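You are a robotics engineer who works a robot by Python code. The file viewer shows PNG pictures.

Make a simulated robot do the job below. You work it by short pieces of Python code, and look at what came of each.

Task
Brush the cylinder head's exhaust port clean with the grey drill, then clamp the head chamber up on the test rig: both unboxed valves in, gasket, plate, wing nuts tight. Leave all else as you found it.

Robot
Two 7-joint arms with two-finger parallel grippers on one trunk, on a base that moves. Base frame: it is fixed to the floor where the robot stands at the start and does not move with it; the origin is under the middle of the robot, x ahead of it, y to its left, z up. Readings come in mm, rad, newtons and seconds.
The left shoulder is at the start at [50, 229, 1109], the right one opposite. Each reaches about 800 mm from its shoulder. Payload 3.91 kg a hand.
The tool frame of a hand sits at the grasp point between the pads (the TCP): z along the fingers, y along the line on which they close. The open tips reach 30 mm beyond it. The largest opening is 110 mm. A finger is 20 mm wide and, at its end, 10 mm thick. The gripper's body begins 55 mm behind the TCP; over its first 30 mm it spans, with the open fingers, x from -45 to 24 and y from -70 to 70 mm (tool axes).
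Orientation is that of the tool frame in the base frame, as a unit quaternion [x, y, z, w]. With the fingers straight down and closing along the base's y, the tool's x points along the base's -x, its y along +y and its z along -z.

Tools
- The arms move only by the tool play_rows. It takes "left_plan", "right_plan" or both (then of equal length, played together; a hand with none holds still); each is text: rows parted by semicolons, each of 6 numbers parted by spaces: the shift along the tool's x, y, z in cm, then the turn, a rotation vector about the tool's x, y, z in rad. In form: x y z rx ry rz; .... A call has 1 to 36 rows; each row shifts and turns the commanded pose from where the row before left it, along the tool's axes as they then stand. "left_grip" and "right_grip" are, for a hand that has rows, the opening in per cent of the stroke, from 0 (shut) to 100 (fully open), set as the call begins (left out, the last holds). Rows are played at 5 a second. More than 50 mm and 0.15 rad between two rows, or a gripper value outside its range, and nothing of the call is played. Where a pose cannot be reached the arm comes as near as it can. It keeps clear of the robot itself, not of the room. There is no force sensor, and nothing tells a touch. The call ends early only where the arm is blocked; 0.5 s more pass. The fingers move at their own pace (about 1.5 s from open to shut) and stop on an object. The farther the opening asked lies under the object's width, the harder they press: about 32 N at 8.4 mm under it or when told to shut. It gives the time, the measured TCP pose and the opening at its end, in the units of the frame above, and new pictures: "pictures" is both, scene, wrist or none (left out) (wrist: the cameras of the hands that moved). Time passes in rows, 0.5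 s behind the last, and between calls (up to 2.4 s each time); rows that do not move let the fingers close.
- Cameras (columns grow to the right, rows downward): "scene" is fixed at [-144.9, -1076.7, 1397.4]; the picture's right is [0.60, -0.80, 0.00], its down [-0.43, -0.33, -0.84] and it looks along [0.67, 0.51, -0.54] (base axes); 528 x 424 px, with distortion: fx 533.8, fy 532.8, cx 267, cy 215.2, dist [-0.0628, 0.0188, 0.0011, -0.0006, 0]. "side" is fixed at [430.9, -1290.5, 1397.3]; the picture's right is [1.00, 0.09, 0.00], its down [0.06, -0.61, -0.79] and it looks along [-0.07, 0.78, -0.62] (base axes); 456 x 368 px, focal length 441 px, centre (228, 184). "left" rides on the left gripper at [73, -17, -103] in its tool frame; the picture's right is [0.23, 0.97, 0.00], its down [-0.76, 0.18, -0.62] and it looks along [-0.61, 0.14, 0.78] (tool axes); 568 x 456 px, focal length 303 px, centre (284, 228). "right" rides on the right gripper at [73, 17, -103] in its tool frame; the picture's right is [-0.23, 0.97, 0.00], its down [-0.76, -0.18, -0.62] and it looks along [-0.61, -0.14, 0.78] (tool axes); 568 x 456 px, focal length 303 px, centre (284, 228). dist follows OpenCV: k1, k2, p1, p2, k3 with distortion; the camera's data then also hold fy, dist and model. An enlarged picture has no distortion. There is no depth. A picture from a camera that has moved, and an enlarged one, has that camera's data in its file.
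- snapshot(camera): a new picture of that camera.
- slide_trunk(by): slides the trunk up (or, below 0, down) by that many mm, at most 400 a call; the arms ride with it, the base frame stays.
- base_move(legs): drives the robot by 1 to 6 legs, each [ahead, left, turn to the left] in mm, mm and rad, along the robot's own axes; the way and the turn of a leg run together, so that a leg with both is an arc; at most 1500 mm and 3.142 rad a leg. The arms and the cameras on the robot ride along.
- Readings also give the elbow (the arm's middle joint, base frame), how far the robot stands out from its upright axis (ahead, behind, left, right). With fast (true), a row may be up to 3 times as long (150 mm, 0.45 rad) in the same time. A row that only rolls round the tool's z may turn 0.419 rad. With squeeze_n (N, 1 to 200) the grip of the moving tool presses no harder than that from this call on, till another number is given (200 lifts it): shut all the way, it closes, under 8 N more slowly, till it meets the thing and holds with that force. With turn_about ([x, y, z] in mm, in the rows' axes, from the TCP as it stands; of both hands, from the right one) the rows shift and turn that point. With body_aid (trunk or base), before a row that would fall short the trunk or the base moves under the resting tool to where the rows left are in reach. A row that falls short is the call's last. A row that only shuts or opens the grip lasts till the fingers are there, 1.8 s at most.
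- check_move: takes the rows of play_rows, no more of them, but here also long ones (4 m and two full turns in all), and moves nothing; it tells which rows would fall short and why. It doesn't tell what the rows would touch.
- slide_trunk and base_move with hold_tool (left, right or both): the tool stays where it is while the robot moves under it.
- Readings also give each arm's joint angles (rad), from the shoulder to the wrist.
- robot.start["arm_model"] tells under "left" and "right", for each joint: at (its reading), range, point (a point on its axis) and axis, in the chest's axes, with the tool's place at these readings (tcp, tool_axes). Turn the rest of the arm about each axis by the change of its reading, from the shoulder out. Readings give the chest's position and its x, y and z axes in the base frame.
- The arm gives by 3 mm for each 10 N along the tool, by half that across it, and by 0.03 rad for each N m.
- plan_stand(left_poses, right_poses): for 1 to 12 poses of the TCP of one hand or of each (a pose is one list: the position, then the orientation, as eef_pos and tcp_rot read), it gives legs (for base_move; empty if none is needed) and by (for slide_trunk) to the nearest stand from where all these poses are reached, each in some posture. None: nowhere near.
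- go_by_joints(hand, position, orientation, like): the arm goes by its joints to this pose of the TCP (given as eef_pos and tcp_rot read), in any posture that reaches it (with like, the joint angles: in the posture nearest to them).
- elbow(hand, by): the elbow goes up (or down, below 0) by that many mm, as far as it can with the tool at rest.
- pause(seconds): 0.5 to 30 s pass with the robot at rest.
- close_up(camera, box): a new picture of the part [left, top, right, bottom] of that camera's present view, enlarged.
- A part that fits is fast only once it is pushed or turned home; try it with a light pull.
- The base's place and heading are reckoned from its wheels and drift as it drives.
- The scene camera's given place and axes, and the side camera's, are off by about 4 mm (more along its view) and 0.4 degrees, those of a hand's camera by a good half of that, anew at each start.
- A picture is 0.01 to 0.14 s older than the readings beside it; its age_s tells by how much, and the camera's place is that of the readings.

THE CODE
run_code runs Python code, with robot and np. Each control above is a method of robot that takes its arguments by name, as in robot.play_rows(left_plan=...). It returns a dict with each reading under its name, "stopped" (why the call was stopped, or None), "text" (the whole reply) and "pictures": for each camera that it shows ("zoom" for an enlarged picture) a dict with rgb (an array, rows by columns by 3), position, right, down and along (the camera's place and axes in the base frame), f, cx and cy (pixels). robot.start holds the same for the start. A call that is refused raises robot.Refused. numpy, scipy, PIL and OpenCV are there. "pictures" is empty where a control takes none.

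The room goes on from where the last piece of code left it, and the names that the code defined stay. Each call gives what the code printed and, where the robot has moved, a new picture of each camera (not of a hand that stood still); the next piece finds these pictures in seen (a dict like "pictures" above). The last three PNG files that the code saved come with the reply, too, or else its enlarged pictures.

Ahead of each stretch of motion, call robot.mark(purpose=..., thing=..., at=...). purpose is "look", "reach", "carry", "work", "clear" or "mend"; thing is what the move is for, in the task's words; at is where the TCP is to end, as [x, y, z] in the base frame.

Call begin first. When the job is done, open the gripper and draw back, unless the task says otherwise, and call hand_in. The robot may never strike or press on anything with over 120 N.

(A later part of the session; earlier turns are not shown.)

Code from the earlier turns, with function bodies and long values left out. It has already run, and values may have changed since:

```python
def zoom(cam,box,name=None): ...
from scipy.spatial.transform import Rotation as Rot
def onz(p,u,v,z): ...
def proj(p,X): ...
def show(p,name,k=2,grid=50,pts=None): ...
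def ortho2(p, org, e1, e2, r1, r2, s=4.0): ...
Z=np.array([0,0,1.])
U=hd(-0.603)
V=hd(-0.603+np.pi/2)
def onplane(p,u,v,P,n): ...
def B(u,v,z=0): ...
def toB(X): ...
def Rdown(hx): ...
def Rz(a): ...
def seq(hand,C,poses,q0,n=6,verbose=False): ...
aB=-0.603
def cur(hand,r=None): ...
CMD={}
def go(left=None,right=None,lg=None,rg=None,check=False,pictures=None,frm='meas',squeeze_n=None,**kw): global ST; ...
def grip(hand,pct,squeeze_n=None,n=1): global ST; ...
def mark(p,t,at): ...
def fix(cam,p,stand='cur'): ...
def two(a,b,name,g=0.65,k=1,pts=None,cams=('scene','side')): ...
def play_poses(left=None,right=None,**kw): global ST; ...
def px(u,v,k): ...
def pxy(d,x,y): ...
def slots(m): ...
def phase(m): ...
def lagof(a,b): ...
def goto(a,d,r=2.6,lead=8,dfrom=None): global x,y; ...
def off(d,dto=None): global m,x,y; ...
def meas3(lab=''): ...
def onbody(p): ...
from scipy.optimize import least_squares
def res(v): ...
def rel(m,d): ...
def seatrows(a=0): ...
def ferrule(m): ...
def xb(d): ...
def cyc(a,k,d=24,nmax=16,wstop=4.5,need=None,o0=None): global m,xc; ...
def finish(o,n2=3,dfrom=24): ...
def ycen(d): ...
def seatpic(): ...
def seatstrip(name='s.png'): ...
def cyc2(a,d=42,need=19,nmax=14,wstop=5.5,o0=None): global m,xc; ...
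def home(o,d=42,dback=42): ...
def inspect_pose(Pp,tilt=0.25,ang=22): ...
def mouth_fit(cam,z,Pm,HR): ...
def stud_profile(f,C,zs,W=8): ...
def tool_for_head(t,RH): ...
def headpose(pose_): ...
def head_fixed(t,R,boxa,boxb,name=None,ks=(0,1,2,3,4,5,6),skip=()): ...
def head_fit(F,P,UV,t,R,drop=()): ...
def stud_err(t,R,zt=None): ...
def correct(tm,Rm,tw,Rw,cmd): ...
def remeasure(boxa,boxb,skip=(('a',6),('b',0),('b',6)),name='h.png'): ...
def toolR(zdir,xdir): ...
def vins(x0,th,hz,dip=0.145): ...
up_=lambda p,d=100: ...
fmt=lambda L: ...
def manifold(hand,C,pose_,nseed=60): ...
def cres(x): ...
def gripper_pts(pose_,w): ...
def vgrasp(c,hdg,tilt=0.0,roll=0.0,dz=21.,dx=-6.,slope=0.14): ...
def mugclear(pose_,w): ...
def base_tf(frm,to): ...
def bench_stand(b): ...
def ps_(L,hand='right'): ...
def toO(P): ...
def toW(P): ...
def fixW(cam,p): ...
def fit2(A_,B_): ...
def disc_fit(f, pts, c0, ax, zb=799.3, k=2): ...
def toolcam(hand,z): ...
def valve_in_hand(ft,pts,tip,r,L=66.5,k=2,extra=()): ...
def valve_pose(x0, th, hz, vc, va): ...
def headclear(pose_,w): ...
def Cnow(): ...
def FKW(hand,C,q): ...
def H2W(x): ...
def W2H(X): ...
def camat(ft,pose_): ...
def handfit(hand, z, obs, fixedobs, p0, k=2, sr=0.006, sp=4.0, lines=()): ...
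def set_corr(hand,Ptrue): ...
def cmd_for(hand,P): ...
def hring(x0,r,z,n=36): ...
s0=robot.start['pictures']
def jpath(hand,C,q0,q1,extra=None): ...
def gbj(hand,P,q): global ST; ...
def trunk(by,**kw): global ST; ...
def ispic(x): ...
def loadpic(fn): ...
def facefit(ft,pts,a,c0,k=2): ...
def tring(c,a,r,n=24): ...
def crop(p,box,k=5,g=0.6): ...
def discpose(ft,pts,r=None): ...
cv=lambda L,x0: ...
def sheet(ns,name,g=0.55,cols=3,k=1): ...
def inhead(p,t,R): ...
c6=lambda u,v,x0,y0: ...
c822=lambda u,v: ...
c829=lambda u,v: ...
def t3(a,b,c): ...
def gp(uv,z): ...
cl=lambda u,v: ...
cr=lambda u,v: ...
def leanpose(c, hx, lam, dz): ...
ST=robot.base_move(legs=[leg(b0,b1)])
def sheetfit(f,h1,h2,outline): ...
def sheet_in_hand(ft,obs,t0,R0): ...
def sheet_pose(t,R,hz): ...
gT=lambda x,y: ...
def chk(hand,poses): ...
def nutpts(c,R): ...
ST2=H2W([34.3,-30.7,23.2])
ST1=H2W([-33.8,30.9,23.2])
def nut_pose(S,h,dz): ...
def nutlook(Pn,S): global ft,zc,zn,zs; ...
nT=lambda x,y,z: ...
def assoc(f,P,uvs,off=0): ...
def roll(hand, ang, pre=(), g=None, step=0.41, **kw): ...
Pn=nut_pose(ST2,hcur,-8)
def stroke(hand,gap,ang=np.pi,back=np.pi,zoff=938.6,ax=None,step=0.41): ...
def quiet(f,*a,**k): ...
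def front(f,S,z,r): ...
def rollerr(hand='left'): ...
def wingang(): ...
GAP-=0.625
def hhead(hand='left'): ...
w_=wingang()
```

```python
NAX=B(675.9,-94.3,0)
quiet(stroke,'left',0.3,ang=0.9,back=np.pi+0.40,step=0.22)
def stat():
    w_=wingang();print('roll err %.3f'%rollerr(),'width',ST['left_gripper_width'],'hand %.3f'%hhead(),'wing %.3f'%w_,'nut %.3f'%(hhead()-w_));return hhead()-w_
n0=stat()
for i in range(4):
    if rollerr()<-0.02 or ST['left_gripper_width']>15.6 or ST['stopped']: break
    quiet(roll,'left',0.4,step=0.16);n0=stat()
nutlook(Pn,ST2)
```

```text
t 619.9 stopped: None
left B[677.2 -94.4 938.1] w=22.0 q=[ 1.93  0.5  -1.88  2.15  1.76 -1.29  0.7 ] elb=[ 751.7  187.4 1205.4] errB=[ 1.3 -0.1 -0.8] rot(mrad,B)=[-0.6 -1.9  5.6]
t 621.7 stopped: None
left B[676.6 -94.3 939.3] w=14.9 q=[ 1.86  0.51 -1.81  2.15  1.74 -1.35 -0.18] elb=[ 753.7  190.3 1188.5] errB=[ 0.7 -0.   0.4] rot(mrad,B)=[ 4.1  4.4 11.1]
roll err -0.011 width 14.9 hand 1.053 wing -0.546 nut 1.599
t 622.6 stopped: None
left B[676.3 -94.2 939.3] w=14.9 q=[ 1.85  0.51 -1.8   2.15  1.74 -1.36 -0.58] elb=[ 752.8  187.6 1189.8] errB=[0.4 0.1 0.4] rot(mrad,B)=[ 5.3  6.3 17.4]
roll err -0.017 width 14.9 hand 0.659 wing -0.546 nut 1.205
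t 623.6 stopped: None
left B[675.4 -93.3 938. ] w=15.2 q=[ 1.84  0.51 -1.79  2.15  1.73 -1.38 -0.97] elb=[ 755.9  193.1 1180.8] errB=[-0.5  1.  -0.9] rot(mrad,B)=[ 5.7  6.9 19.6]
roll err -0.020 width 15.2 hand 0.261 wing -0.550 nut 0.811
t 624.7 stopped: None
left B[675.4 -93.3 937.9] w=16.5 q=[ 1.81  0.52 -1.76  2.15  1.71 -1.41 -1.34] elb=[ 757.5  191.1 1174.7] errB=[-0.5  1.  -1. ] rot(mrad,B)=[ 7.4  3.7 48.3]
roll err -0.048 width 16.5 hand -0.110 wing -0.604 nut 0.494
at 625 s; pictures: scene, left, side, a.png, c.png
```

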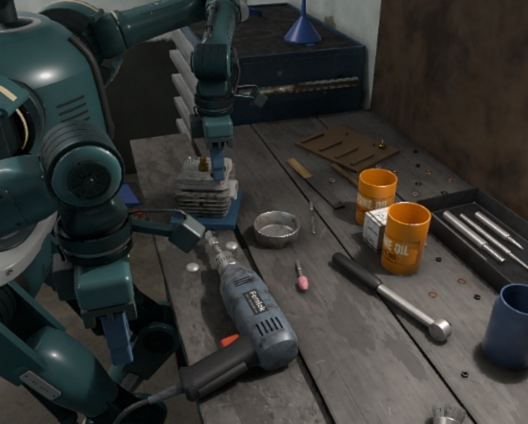

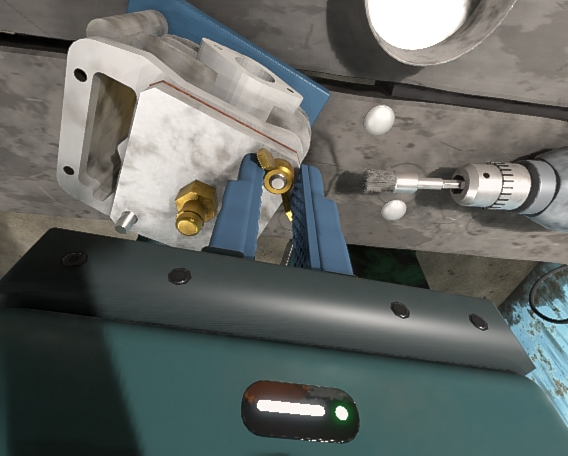

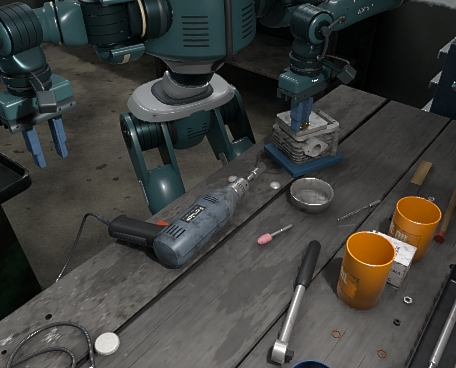

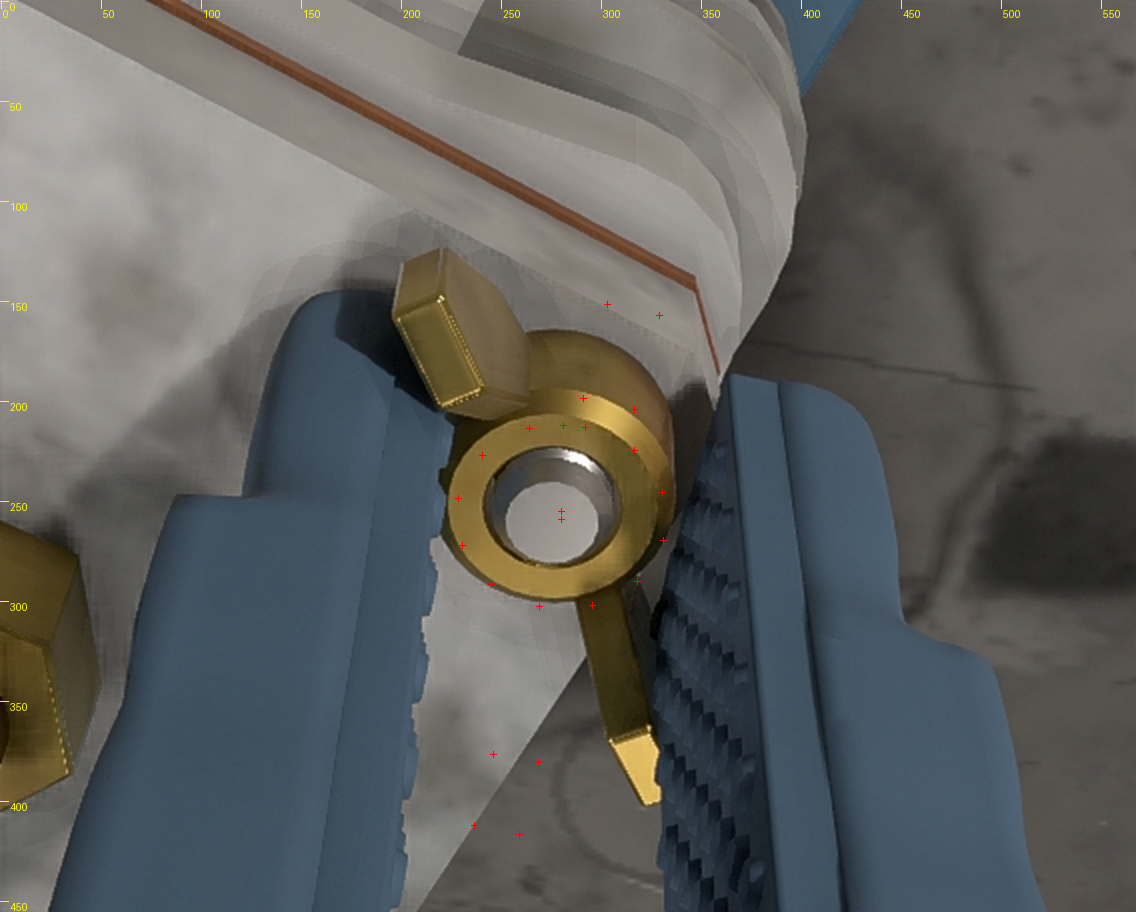

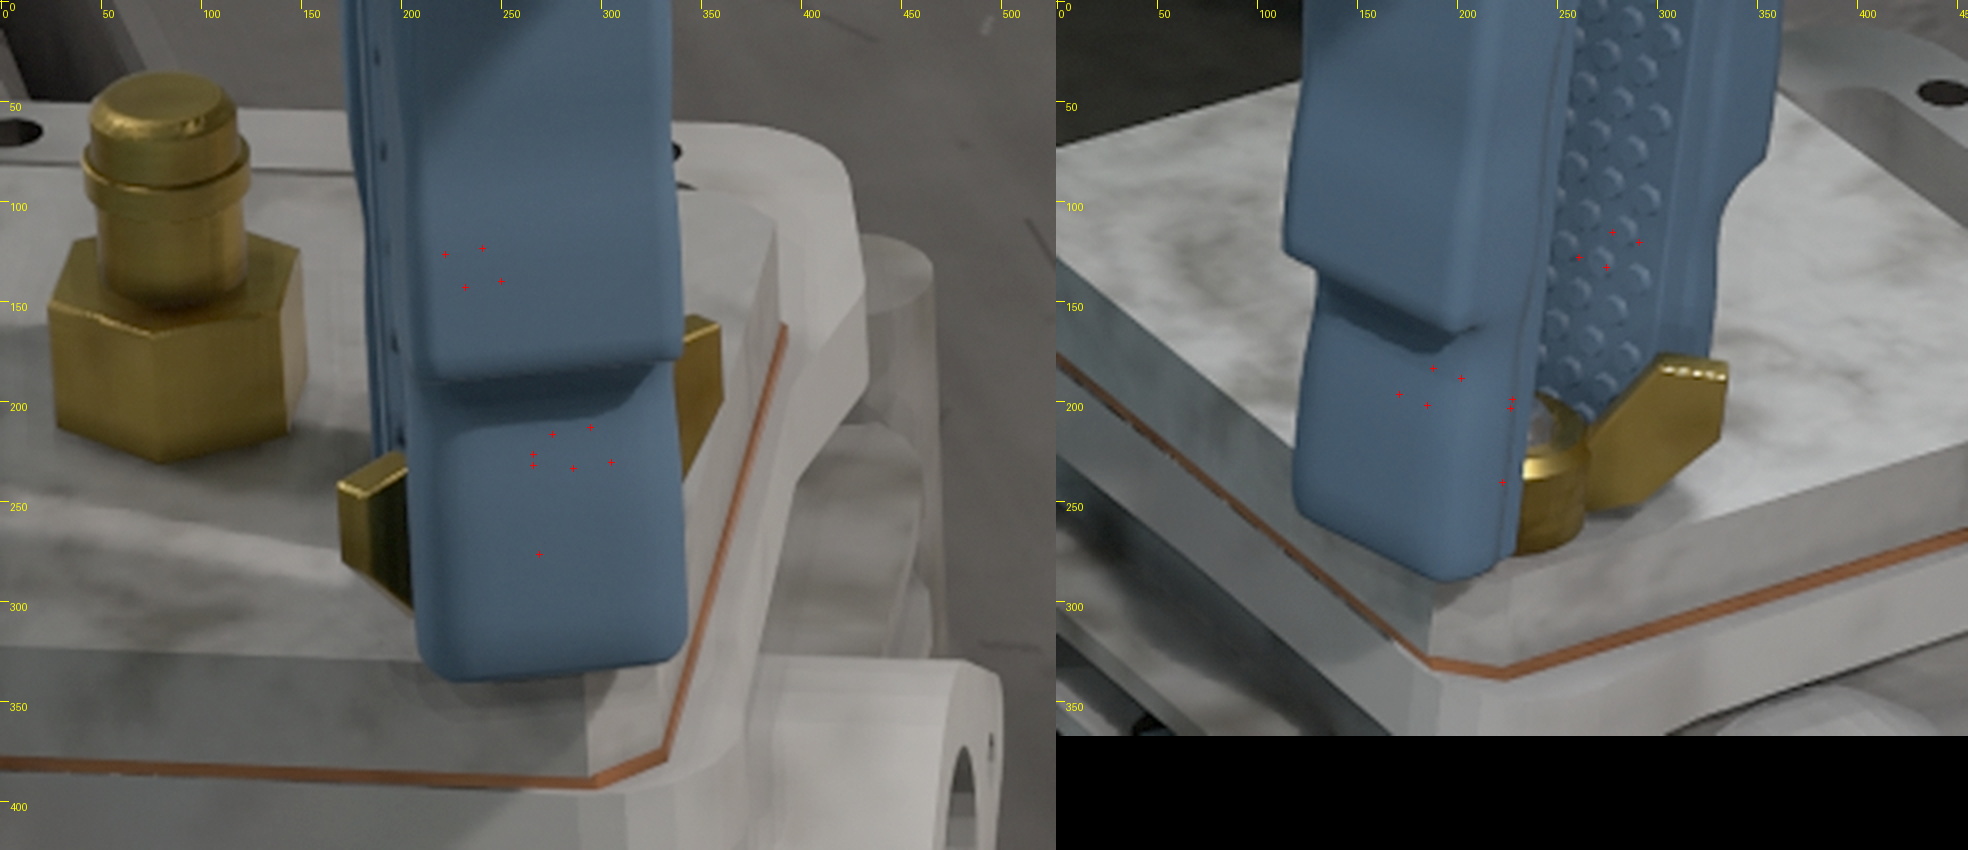

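```python
N2o=B(1140.5,98,807.5);w2=1.065
def nut2pose(c,hx,lam):
    # wing tips (11.5 above the base) 5 mm from the fingertips, a little toward their lower corner
    R=Rdown(aB+hx)@Rot.from_rotvec([0,-lam,0]).as_matrix();return c+12.5*Z-R@np.array([1.0,0,25.0]),R
LAM=0.53
gN2=nut2pose(N2o,w2+np.pi/2,LAM)
print('lowest corner z',(gN2[0]+gN2[1]@np.array([10,0,30]))[2])
p,R=CMD['left']
rel=[(p,R@Rz(-0.2)),(p+2*Z,R@Rz(-0.4)),(p+22*Z,R@Rz(-0.4))]
R2=R@Rz(-0.4)
rel=[(p,R@Rz(-0.3)),(p+1.5*Z,R@Rz(-0.4)),(p+24*Z,R2),(p+42*Z,R2)]+[(p+42*Z,R2@Rz(-0.4*i)) for i in (1,2,3)]
hov2=(gN2[0]-22*gN2[1][:,2],gN2[1])
W_=[(B(860,0,975),Rdown(aB+2.2)@Rot.from_rotvec([0,-0.25,0]).as_matrix()),(gN2[0]-60*gN2[1][:,2]+15*Z,gN2[1]),hov2]
put=nut2pose(toO((ST1-3.5*Z,np.eye(3)))[0],0.8,LAM)
chk('left',rel+W_+[gN2,up_(gN2,60),(B(850,50,985),Rz(-0.9)@gN2[1]),up_(put,30),put])
C=(np.array(ST['chest position']),Rz(ST['robot x, y, heading'][2]));print(C[0])
print(fmt(seq('left',C,[rel[-1]]+W_+[gN2,up_(gN2,60),(B(850,50,985),Rz(-0.9)@gN2[1]),up_(put,30),put],ST['left_joint angles'],verbose=True)))
```

```text
lowest corner z 811.1361645765826
every row is in reach
[ 245.  -242.  1114.6]
left [ 1.99  0.51 -1.79  2.14  1.87 -1.37  0.16] err 0.0 elbow [ 742.2  194.1 1223.7]
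left [ 1.95  0.93 -1.9   1.88  1.71 -1.24  0.28] err 0.0 elbow [ 708.2  310.8 1182.5]
left [ 1.61  0.78 -1.84  0.91  1.8  -0.88 -0.11] err 0.0 elbow [ 740.7  267.  1119.1]
left [ 1.49  0.66 -1.79  0.69  1.86 -0.83 -0.24] err 0.0 elbow [ 752.6  231.4 1088.6]
left [ 1.43  0.56 -1.75  0.51  1.91 -0.83 -0.34] err 0.0 elbow [ 757.7  203.2 1071.8]
left [ 1.55  0.62 -1.78  0.63  1.87 -0.91 -0.25] err 0.0 elbow [ 756.6  220.6 1105.5]
left [ 1.8   1.25 -1.73  1.93  1.89 -1.12 -0.47] err 0.0 elbow [ 651.4  383.1 1138.3]
left [ 1.77  1.16 -1.69  2.36  2.08 -1.22 -0.92] err 0.0 elbow [ 672.1  364.4 1140.1]
left [ 1.71  1.16 -1.74  2.37  1.99 -1.16 -0.94] err 0.0 elbow [ 673.7  363.8 1130.2]
0/0.37 0/0.64 0/0.73 0/0.66 0/0.48 0/0.60 0/0.58 0/0.15 0/0.15
at 625 s; pictures: scene, side
```

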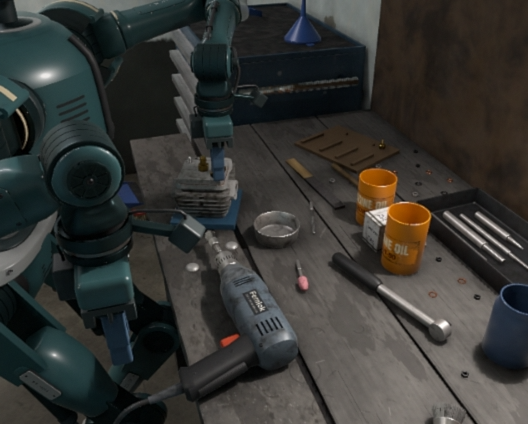

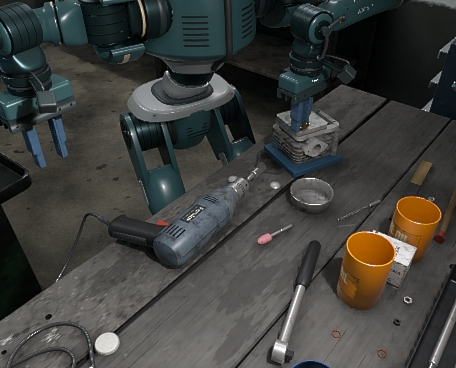

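```python
mark('clear','wing nut',p+42*Z)
quiet(play_poses,left=rel[:4],left_grip=21)
mark('reach','wing nut',gN2[0])
W_=[(B(850,-5,985),Rdown(aB+1.55)@Rot.from_rotvec([0,-0.25,0]).as_matrix()),(gN2[0]-65*gN2[1][:,2]+15*Z,gN2[1]),hov2]
go(left=W_,lg=46,frm='cmd',vmax=42,wmax=0.145,blend=40)
zn=zoom('left',[210,100,350,225]);ft=toolcam('left',zn);ft['rgb']=(255*(zn['rgb']/255.)**0.7).astype(np.uint8)
show(camat(ft,cur('left')),'a.png',k=2,pts=nutpts(N2o,Rz(aB+w2)))
zc=zoom('scene',[356,122,404,161]);zs=zoom('side',[280,100,324,136]);two(zc,zs,'c.png',k=2,g=0.6)
```

```text
t 625.9 stopped: None
left B[674.8 -95.1 982.1] w=23.8 q=[ 1.89  0.52 -1.7   2.14  1.82 -1.46 -1.  ] elb=[ 752.5  192.5 1200.5] errB=[-1.1 -0.8  1.2] rot(mrad,B)=[ 4.5 -0.2  3.5]
rows 20 t 630.2 stopped: None chest z 1104.7
left B[1119.6  110.7  858.4] w=50.3 q=[ 1.5   0.67 -1.79  0.72  1.84 -0.84 -0.21] elb=[ 752.8  233.6 1082.1] errB=[-0.9  1.6 -2.7] rot(mrad,B)=[5.4 1.8 1.7]
at 630 s; pictures: scene, left, side, a.png, c.png
```

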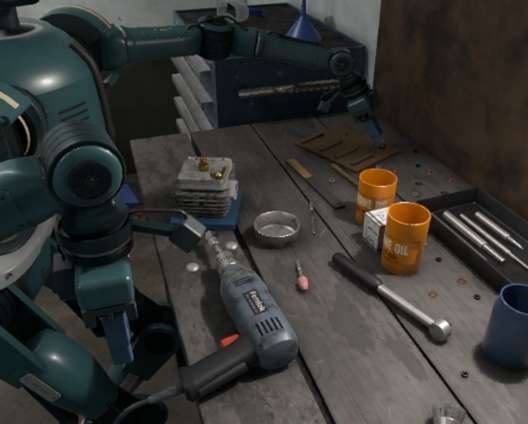

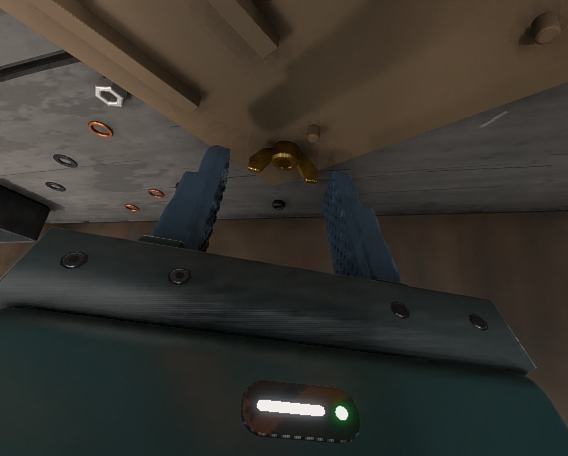

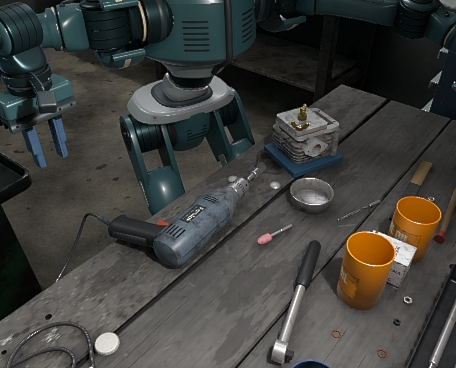

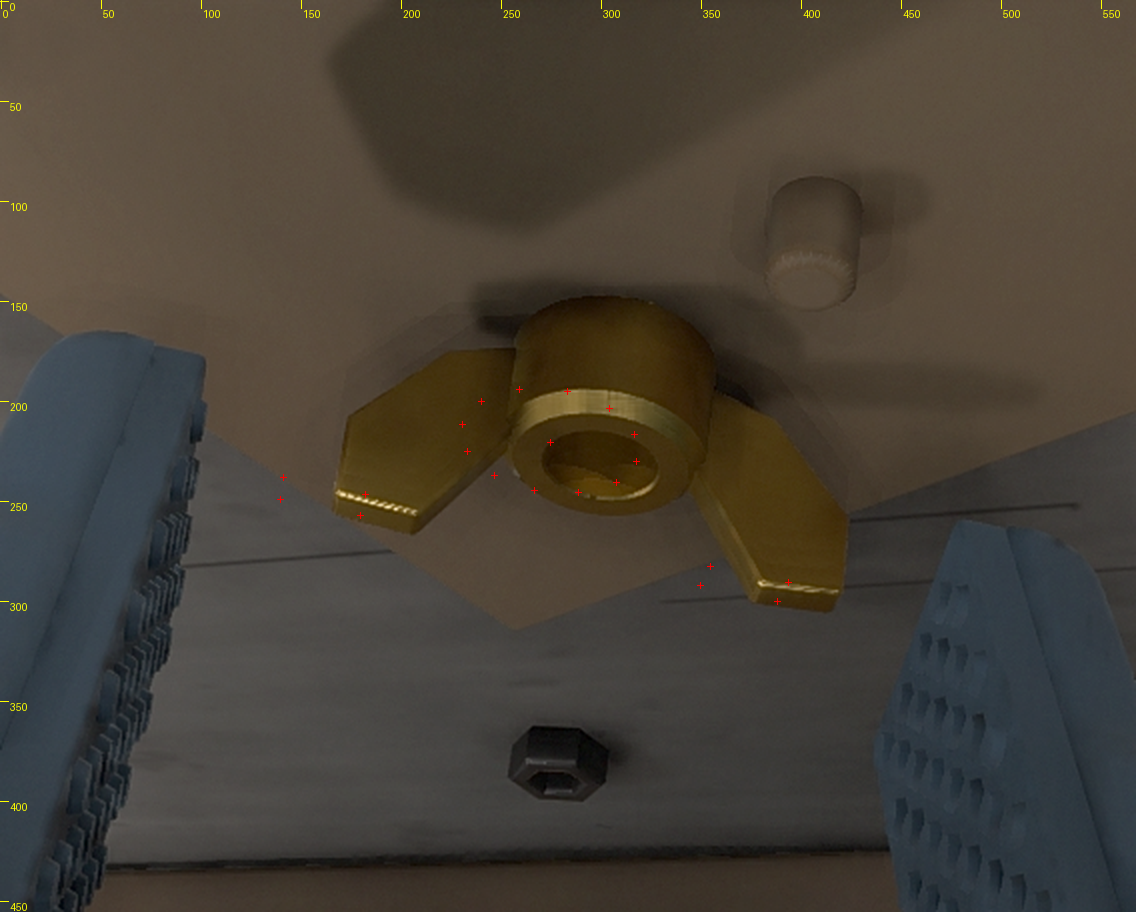

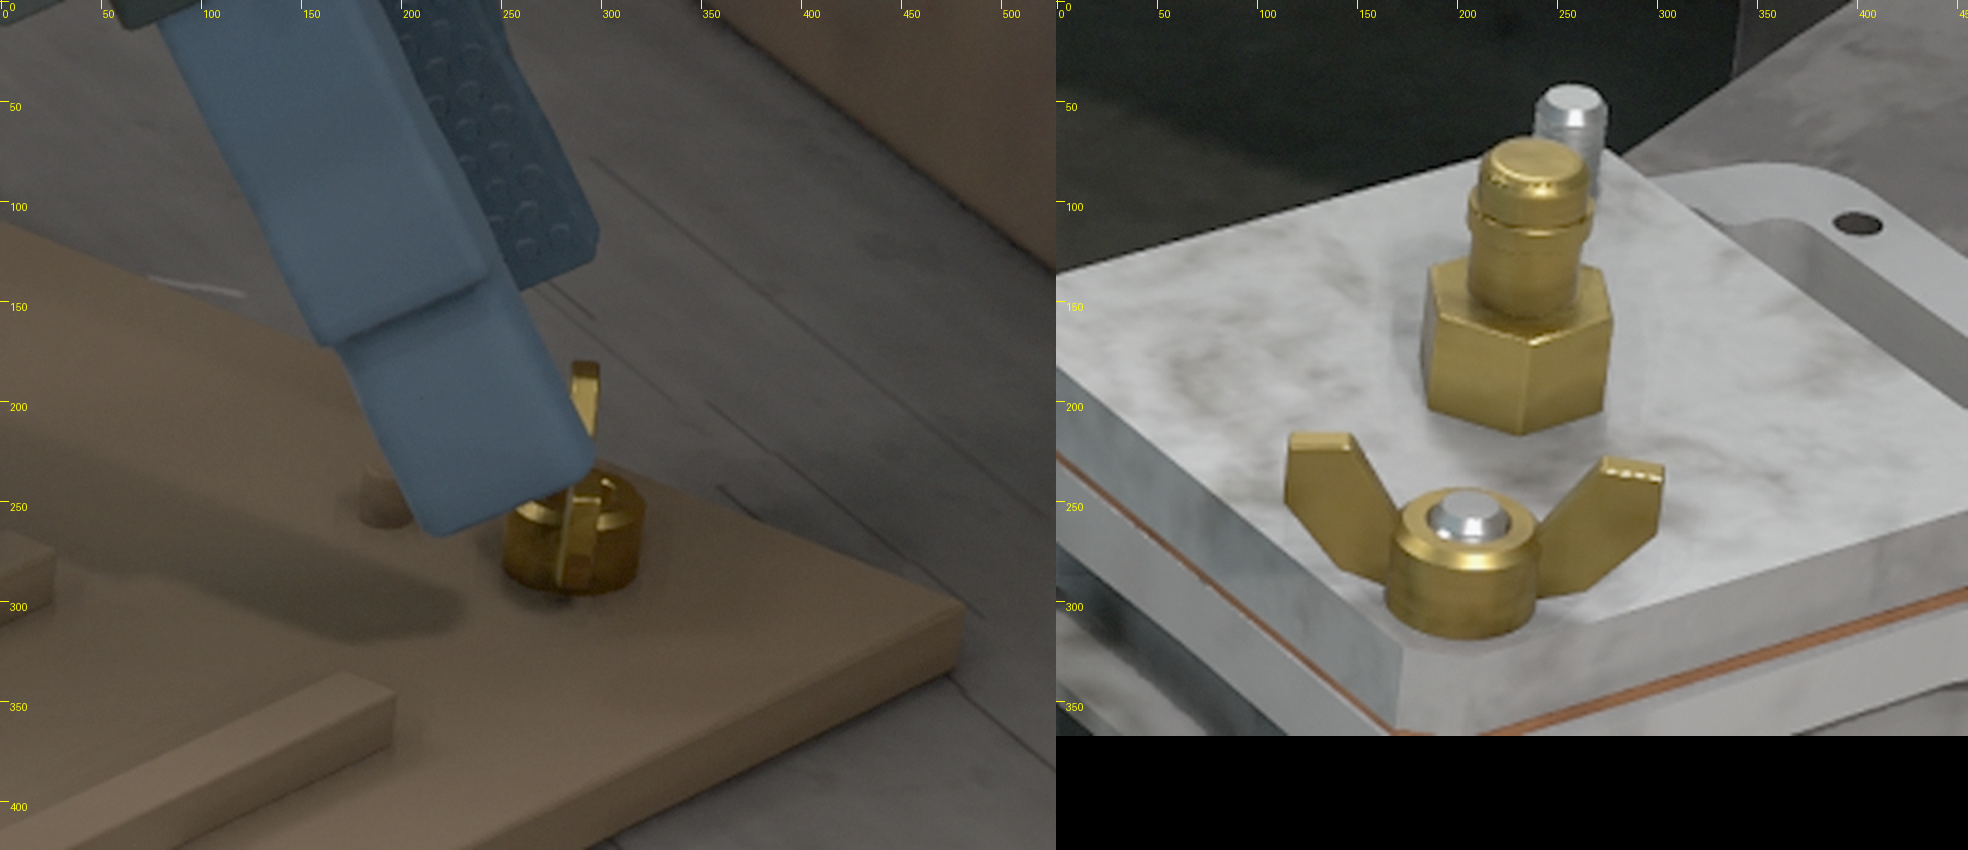

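```python
pc=cur('left');fN=camat(ft,pc)
# nut x along the wings, toward +v (picture right); y = -x_lean... sign found by the fit
def nutfit(f,obs,c0,w0):
    def r_(x):
        R=Rz(x[3]);return np.concatenate([proj(f,x[:3]+R@np.array(P,float))-px(*uv,2) for P,uv in obs])
    s=least_squares(r_,np.r_[c0,w0]);print(toB(s.x[:3]),'heading %.3f'%(s.x[3]-aB),'rms %.2f'%np.sqrt((s.fun**2).mean()));return s.x[:3],s.x[3]
obs=[((-19,1.5,17.7),(336,492)),((-12.8,1.5,17.7),(419,513)),((-19,-1.5,17.7),(332,512)),((-12.8,-1.5,17.7),(412,534)),((12.8,1.5,17.7),(757,583)),((19,1.5,17.7),(839,592)),((12.8,-1.5,17.7),(751,601)),((19,-1.5,17.7),(833,611)),((0,0,9.3),(600,464)),((0,7.9,0),(614,296))]
c_,w_=nutfit(fN,obs,N2o,aB+w2)
for P,uv in obs[-2:]: print(proj(fN,c_+Rz(w_)@np.array(P,float))*2+.5,uv)
print('outer lower corners',[ (Rz(w_).T@(onplane(fN,*px(*uv,2),c_+Rz(w_)@np.array([0,1.5,0]),Rz(w_)@np.array([0,1.,0]))-c_)).round(1).tolist() for uv in ((346,416),(849,516),(448,352),(777,419))])
print('peg',toB(onz(fN,*px(810,283,2),c_[2]+7)))
```

```text
[1142.2  101.4  808. ] heading 1.096 rms 2.36
[598.1 460.5] (600, 464)
[630.1 296. ] (614, 296)
outer lower corners [[-19.1, 1.5, 10.7], [19.3, 1.5, 10.9], [-12.5, 1.5, 3.4], [13.1, 1.5, 3.5]]
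peg [1127.5  120.8  815. ]
at 630 s; pictures: none, as the robot has not moved
```

```python
g=nut2pose(c_+0.5*Z,1.082+np.pi/2,LAM);gN2=(g[0]-0.6*(pc[0]-CMD['left'][0]),g[1])
go(left=[(gN2[0]-12*gN2[1][:,2],gN2[1]),gN2],frm='cmd',vmax=9,blend=4)
grip('left',0,squeeze_n=15)
zn=zoom('left',[210,125,350,250]);ft=toolcam('left',zn);ft['rgb']=(255*(zn['rgb']/255.)**0.6).astype(np.uint8)
show(camat(ft,cur('left')),'a.png',k=2,pts=nutpts(c_,Rz(aB+1.082)))
zc=zoom('scene',[356,122,404,161]);zc['rgb']=(255*(zc['rgb']/255.)**0.5).astype(np.uint8);show(zc,'c.png',k=2)
```

```text
rows 4 t 631.3 stopped: None chest z 1104.7
left B[1132.2  107.8  844.3] w=50.3 q=[ 1.45  0.58 -1.75  0.55  1.87 -0.85 -0.3 ] elb=[ 758.8  208.  1068.4] errB=[-0.2  1.8 -0.4] rot(mrad,B)=[ 6.1  2.1 -0.3]
stopped: None
left B[1132.2  107.5  844.3] w=38.4 q=[ 1.45  0.58 -1.75  0.55  1.87 -0.85 -0.29] elb=[ 758.8  208.  1068.4] errB=[-0.1  1.5 -0.4] rot(mrad,B)=[ 6.1  2.1 -0.3]
at 633 s; pictures: scene, left, side, a.png, c.png
```

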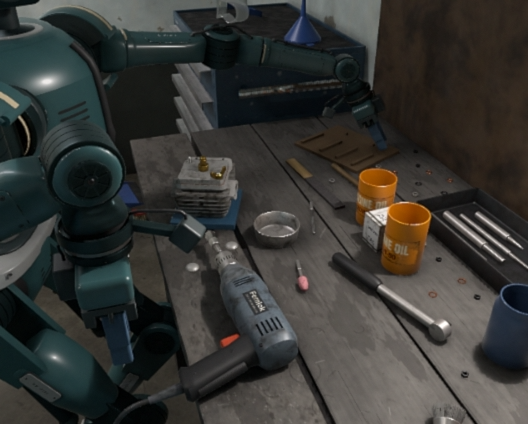

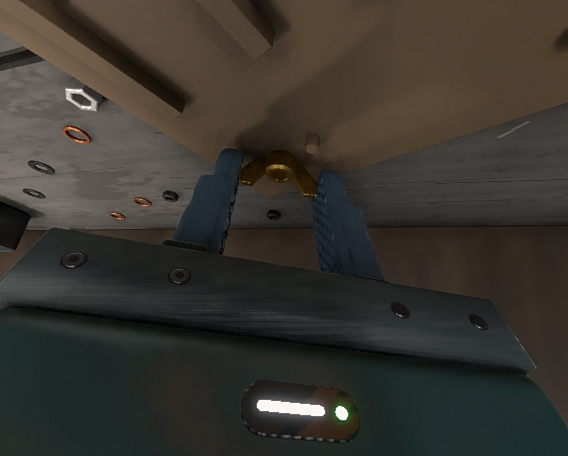

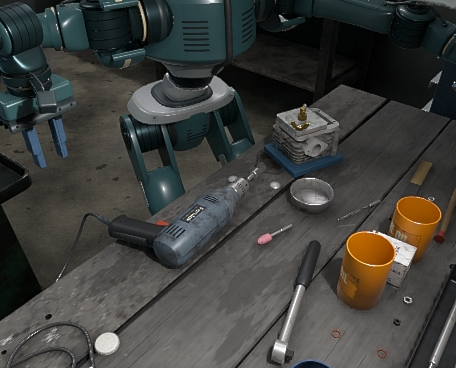

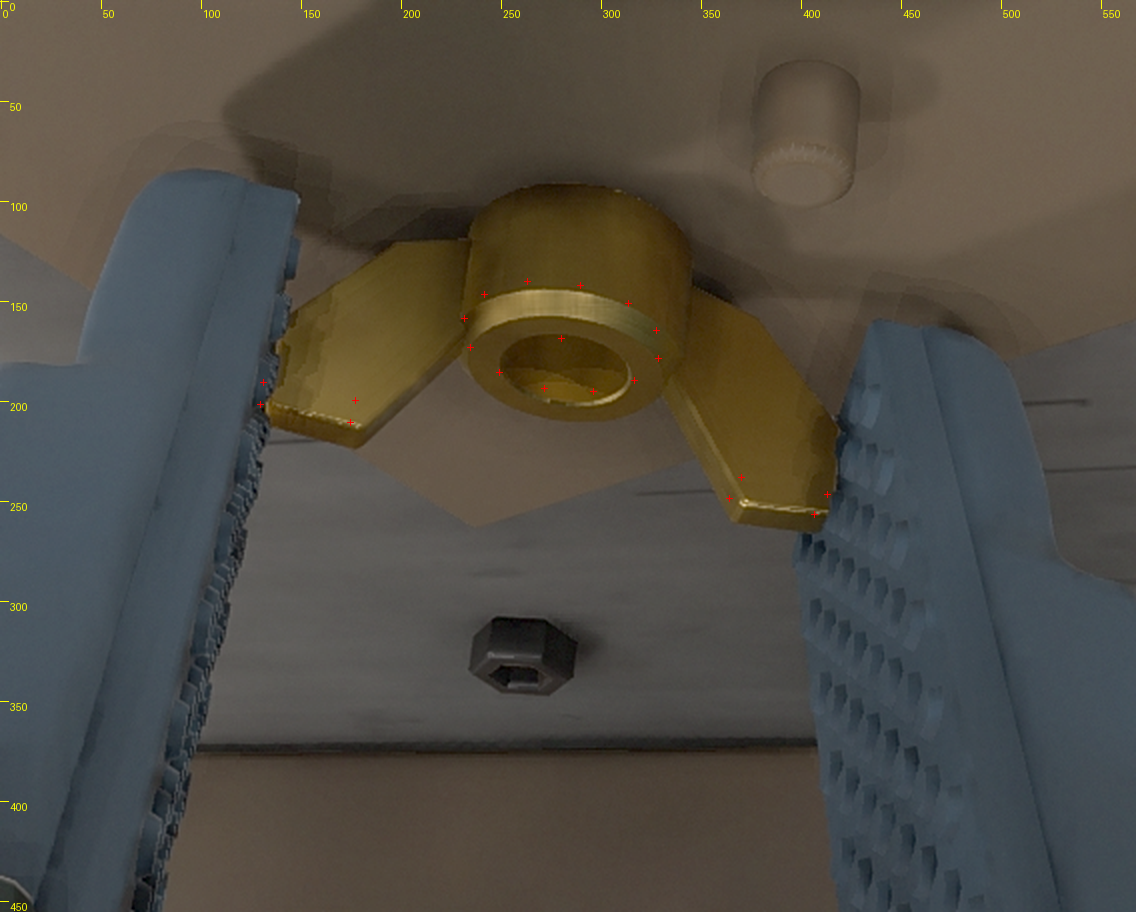

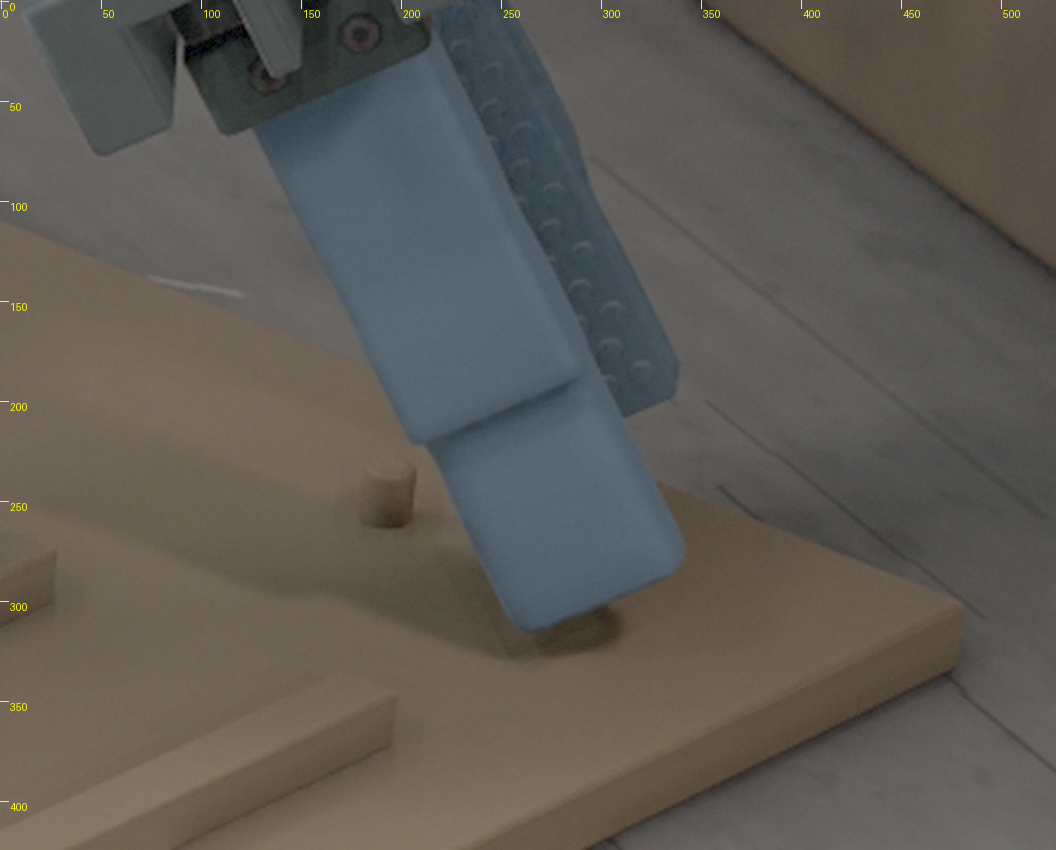

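```python
pc=cur('left');fN=camat(ft,pc)
obs=[((-19,1.5,17.7),(269,402)),((-12.8,1.5,17.7),(361,425)),((-19,-1.5,17.7),(267,424)),((-12.8,-1.5,17.7),(356,448)),((12.8,1.5,17.7),(740,503)),((19,1.5,17.7),(829,511)),((12.8,-1.5,17.7),(733,522)),((19,-1.5,17.7),(822,531)),((0,0,9.3),(565,368)),((-12.8,1.5,3.4),(394,241)),((12.8,1.5,3.4),(763,320))]
c_,w_=nutfit(fN,obs,c_,aB+1.08)
nc2=pc[1].T@(c_-pc[0]);RN2=pc[1].T@Rz(w_);print(nc2,RN2.round(3).tolist())
def nut2put(S,h,dz):
    R=Rz(aB+h-np.pi/2)@RN2.T;return S+dz*Z-R@nc2,R
Pn=nut2put(ST1,0.8,7);t1=toO(Pn);t1=(t1[0]+1.9*Z,t1[1]);c0=CMD['left']
print(toB(t1[0]),np.arctan2(t1[1][:,0]@V,t1[1][:,0]@U))
mark('carry','wing nut',t1[0])
W_=[up_(c0,35),(B(900,70,965),Rz(-0.8)@c0[1]),(t1[0]+25*Z+25*U+20*V,Rz(0.12)@t1[1]),(t1[0]+8*Z,t1[1]),t1]
go(left=W_,frm='cmd',vmax=38,wmax=0.135,blend=25)
def nutlook2(Pn,S):
    global zn,zs,zc,ft
    zn=zoom('left',[210,105,350,230]);ft=toolcam('left',zn);ft['rgb']=(255*(zn['rgb']/255.)**0.8).astype(np.uint8)
    c=Pn[0]+Pn[1]@nc2;R=Pn[1]@RN2
    show(camat(ft,Pn),'a.png',k=2,pts=nutpts(c,R)+[S,S-11.7*Z])
    out=[]
    for cam,w,h in (('scene',22,17.67),('side',20,16.14)):
        u,v=proj(fix(cam,s0[cam]),S+6*Z);out.append(zoom(cam,[int(round(u-w)),int(round(v-h)),int(round(u+w)),int(round(v+h))]))
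    zc,zs=out
    two(zc,zs,'c.png',k=2,g=0.7,pts=nutpts(c,R)+[S,c])
nutlook2(Pn,ST1)
```

```text
[1143.1  101.6  809.2] heading 1.085 rms 1.43
[ 6.9 -0.3 36.5] [[0.005, 0.865, -0.501], [1.0, -0.004, 0.004], [0.002, -0.501, -0.865]]
[646.1  -2.1 957.5] 0.7938873845776989
rows 17 t 636.3 stopped: None chest z 1105.6
left B[647.5  -2.9 956.1] w=38.4 q=[ 1.73  1.16 -1.69  2.37  2.05 -1.2  -0.92] elb=[ 675.4  365.5 1126.5] errB=[ 1.4 -0.9 -1.4] rot(mrad,B)=[0.6 0.1 0.5]
at 636 s; pictures: scene, left, side, a.png, c.png
```

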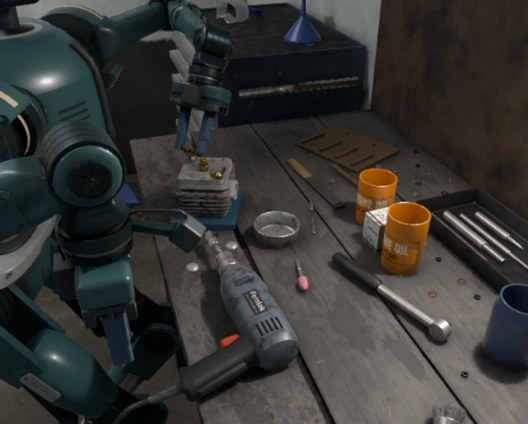

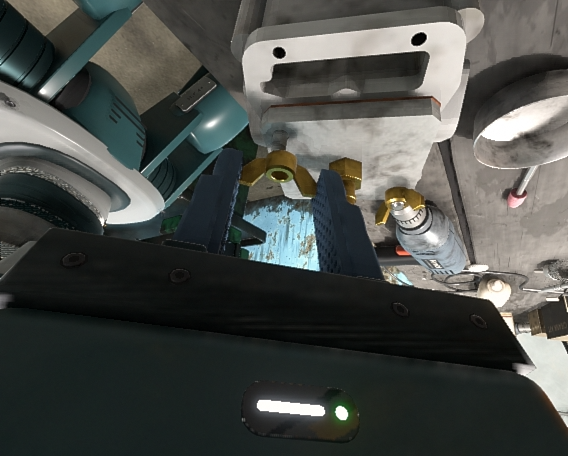

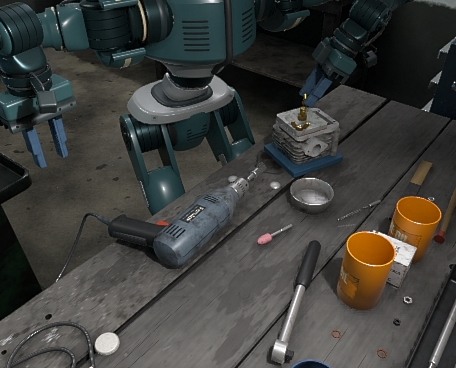

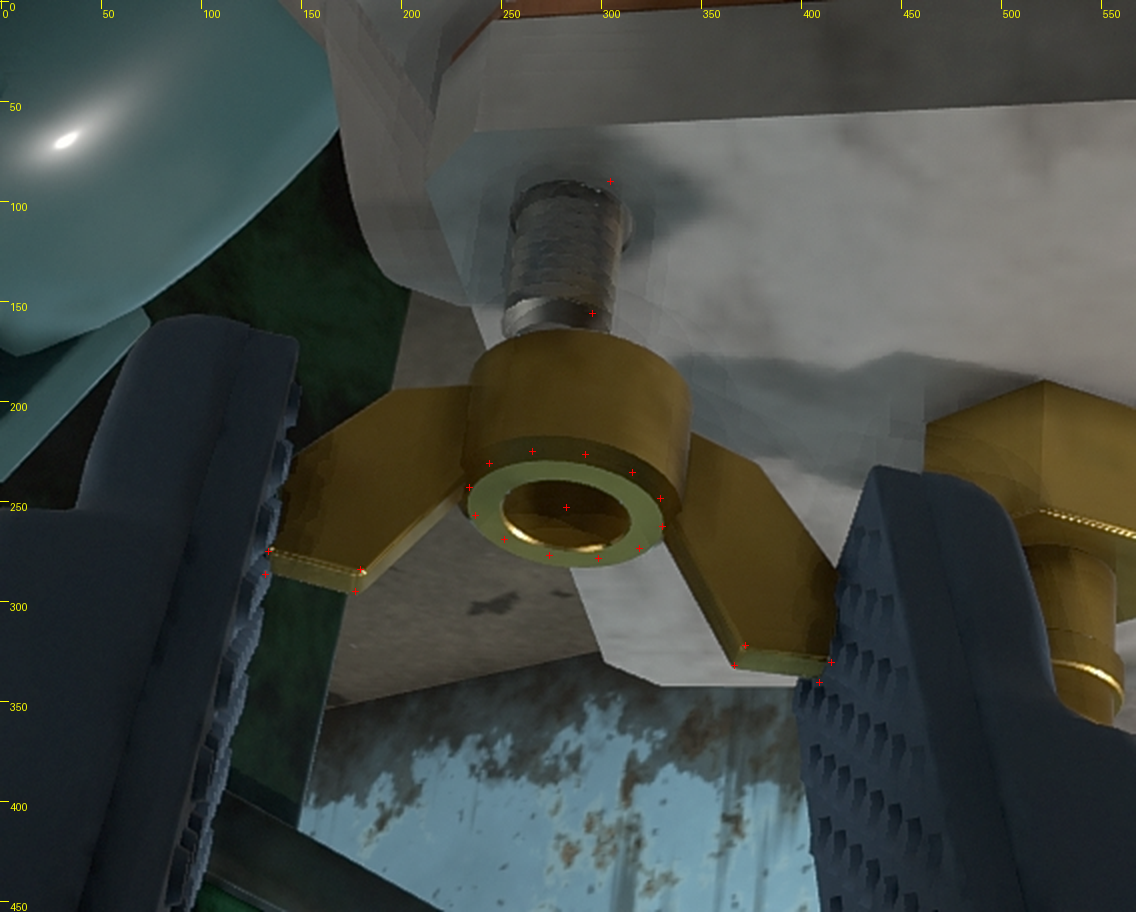

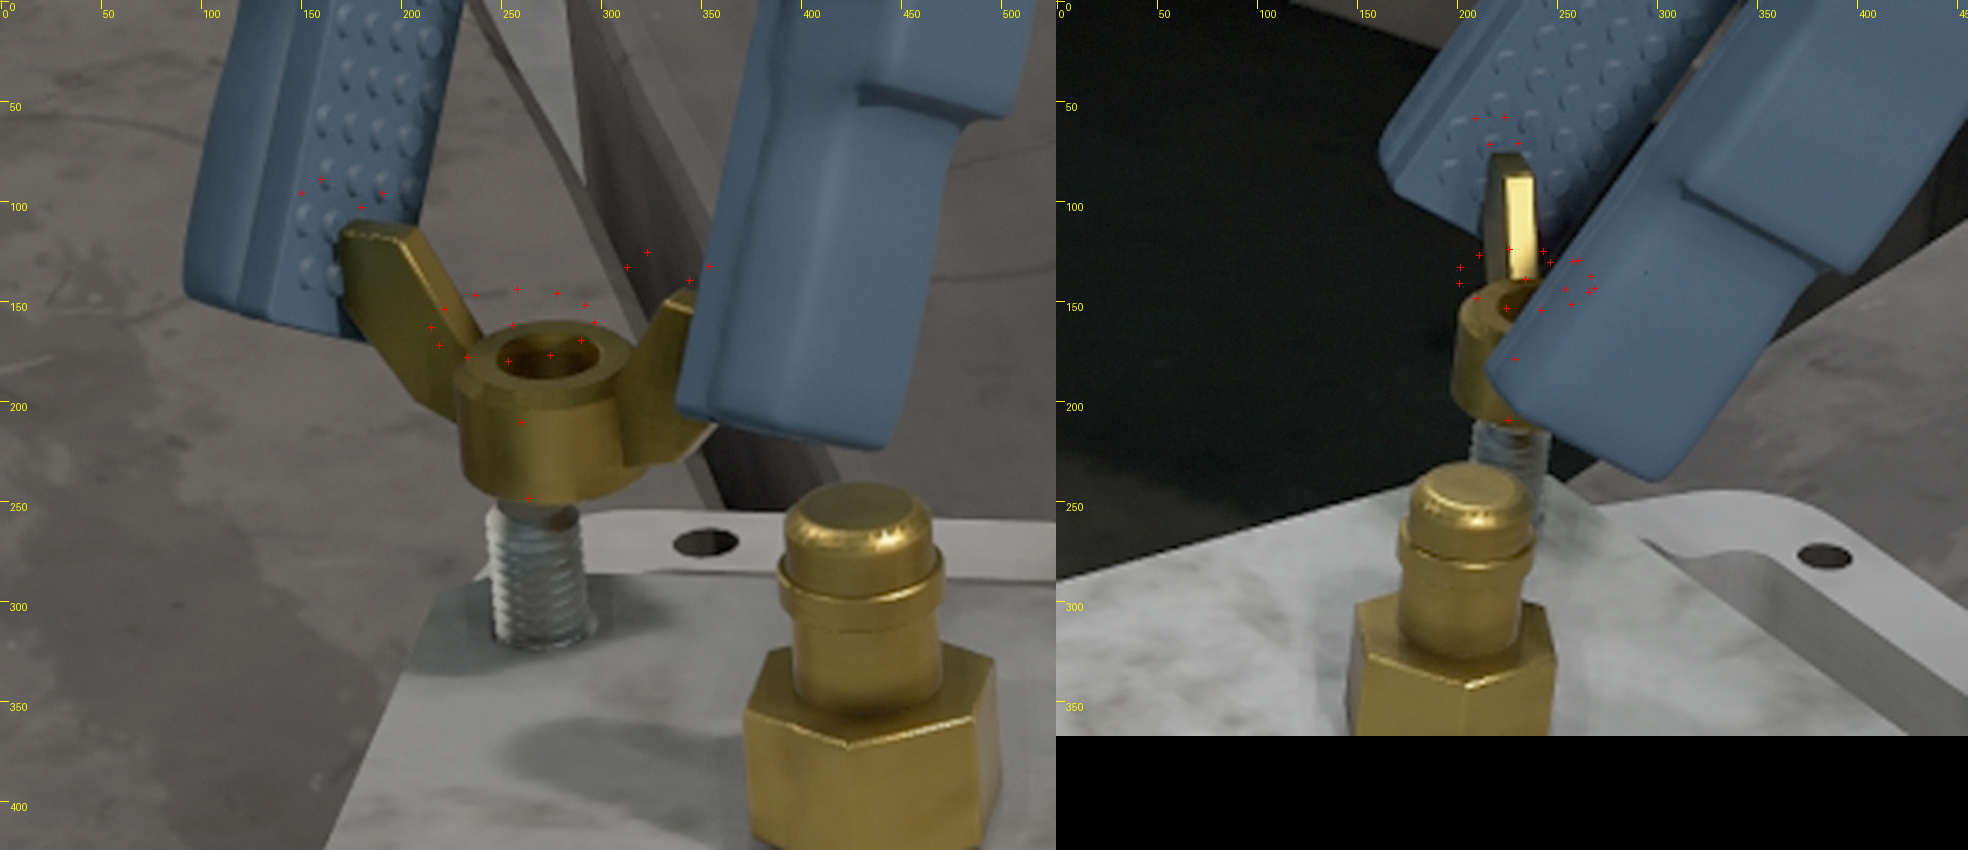

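```python
fc=fixW('scene',zc);fs=fixW('side',zs)
ST1=ST1+0.3*U
n2T=lambda x,y,z:nc2+RN2@np.array([x,y,z])
print([(proj(f_,Pn[0]+Pn[1]@n2T(*P))*2+.5).round().tolist() for f_ in (fc,fs) for P in ((-19,1.5,17.7),(-19,-1.5,17.7),(-12.8,1.5,17.7),(-12.8,-1.5,17.7),(0,0,9.3))])
fo=[(fc,n2T(0,0,9.5),(547,356)),(fc,n2T(-19,1.5,17.7),(352,220)),(fc,n2T(-19,-1.5,17.7),(339,234)),(fc,n2T(-12.8,1.5,17.7),(419,226)),(fc,n2T(-12.8,-1.5,17.7),(407,242)),
    (fs,n2T(-19,-1.5,17.7),(1491-1056,154)),(fs,n2T(-19,1.5,17.7),(1519-1056,153)),(fs,n2T(-12.8,-1.5,17.7),(1504-1056,177)),(fs,n2T(-12.8,1.5,17.7),(1533-1056,175))]
Pt=handfit('left',zn,[(ST1,(557,330))],fo,Pn,sr=0.005,sp=6)
d=Pt[0]+Pt[1]@nc2-ST1;print('base - stud',toB(d))
```

```text
[[321.0, 179.0], [301.0, 193.0], [384.0, 193.0], [363.0, 207.0], [512.0, 322.0], [448.0, 117.0], [419.0, 118.0], [462.0, 144.0], [433.0, 145.0], [469.0, 277.0]]
d(head) [2.94, -0.32, -2.68] rot mrad [-4.6, 1.1, -2.4] res [-1.9, 2.7, 0.2, -1.2, 1.4, -2.2, -0.4, -2.2, 0.2, -0.2, -1.7, -0.7, -1.5, -0.2, -1.3, -0.3, -1.1, 1.1, -1.2, 1.4, 0.2, -0.4, -0.4, -0.3, 0.9, -0.5]
base - stud [ 2.2 -1.5  4.4]
at 636 s; pictures: none, as the robot has not moved
```

```python
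d=2.1*U-1.1*V;want=cur('left')[0]-d;c0=CMD['left']
t1=(c0[0]-d*0.9,c0[1])
quiet(play_poses,left=[up_(t1,-1.5),up_(t1,-3)])
e=(cur('left')[0]-want);print('off',toB(e))
t2=(CMD['left'][0]-e*[1,1,0]*0.8,c0[1]);z_now=4.4+e[2];dn=z_now+4.5
quiet(play_poses,left=[up_(t2,-dn*k) for k in (0.15,0.4,0.65,0.87,1)])
print('off',toB(cur('left')[0]-want))
Pn=nut2put(ST1,0.8,-4.5);nutlook2(Pn,ST1)
```

```text
t 637.0 stopped: None
left B[645.3  -0.7 952.3] w=38.4 q=[ 1.73  1.17 -1.69  2.37  2.04 -1.2  -0.92] elb=[ 676.2  365.1 1125.2] errB=[ 1.1  0.4 -2.2] rot(mrad,B)=[2.1 1.4 0. ]
off [-0.1  1.2 -3.8]
t 638.3 stopped: None
left B[645.8  -2.4 948.2] w=38.4 q=[ 1.72  1.16 -1.7   2.37  2.02 -1.19 -0.92] elb=[ 673.8  365.4 1124.3] errB=[ 1.6 -0.3 -1.2] rot(mrad,B)=[1.  0.5 2.5]
off [ 0.5 -0.5 -7.9]
at 638 s; pictures: scene, left, side, a.png, c.png
```

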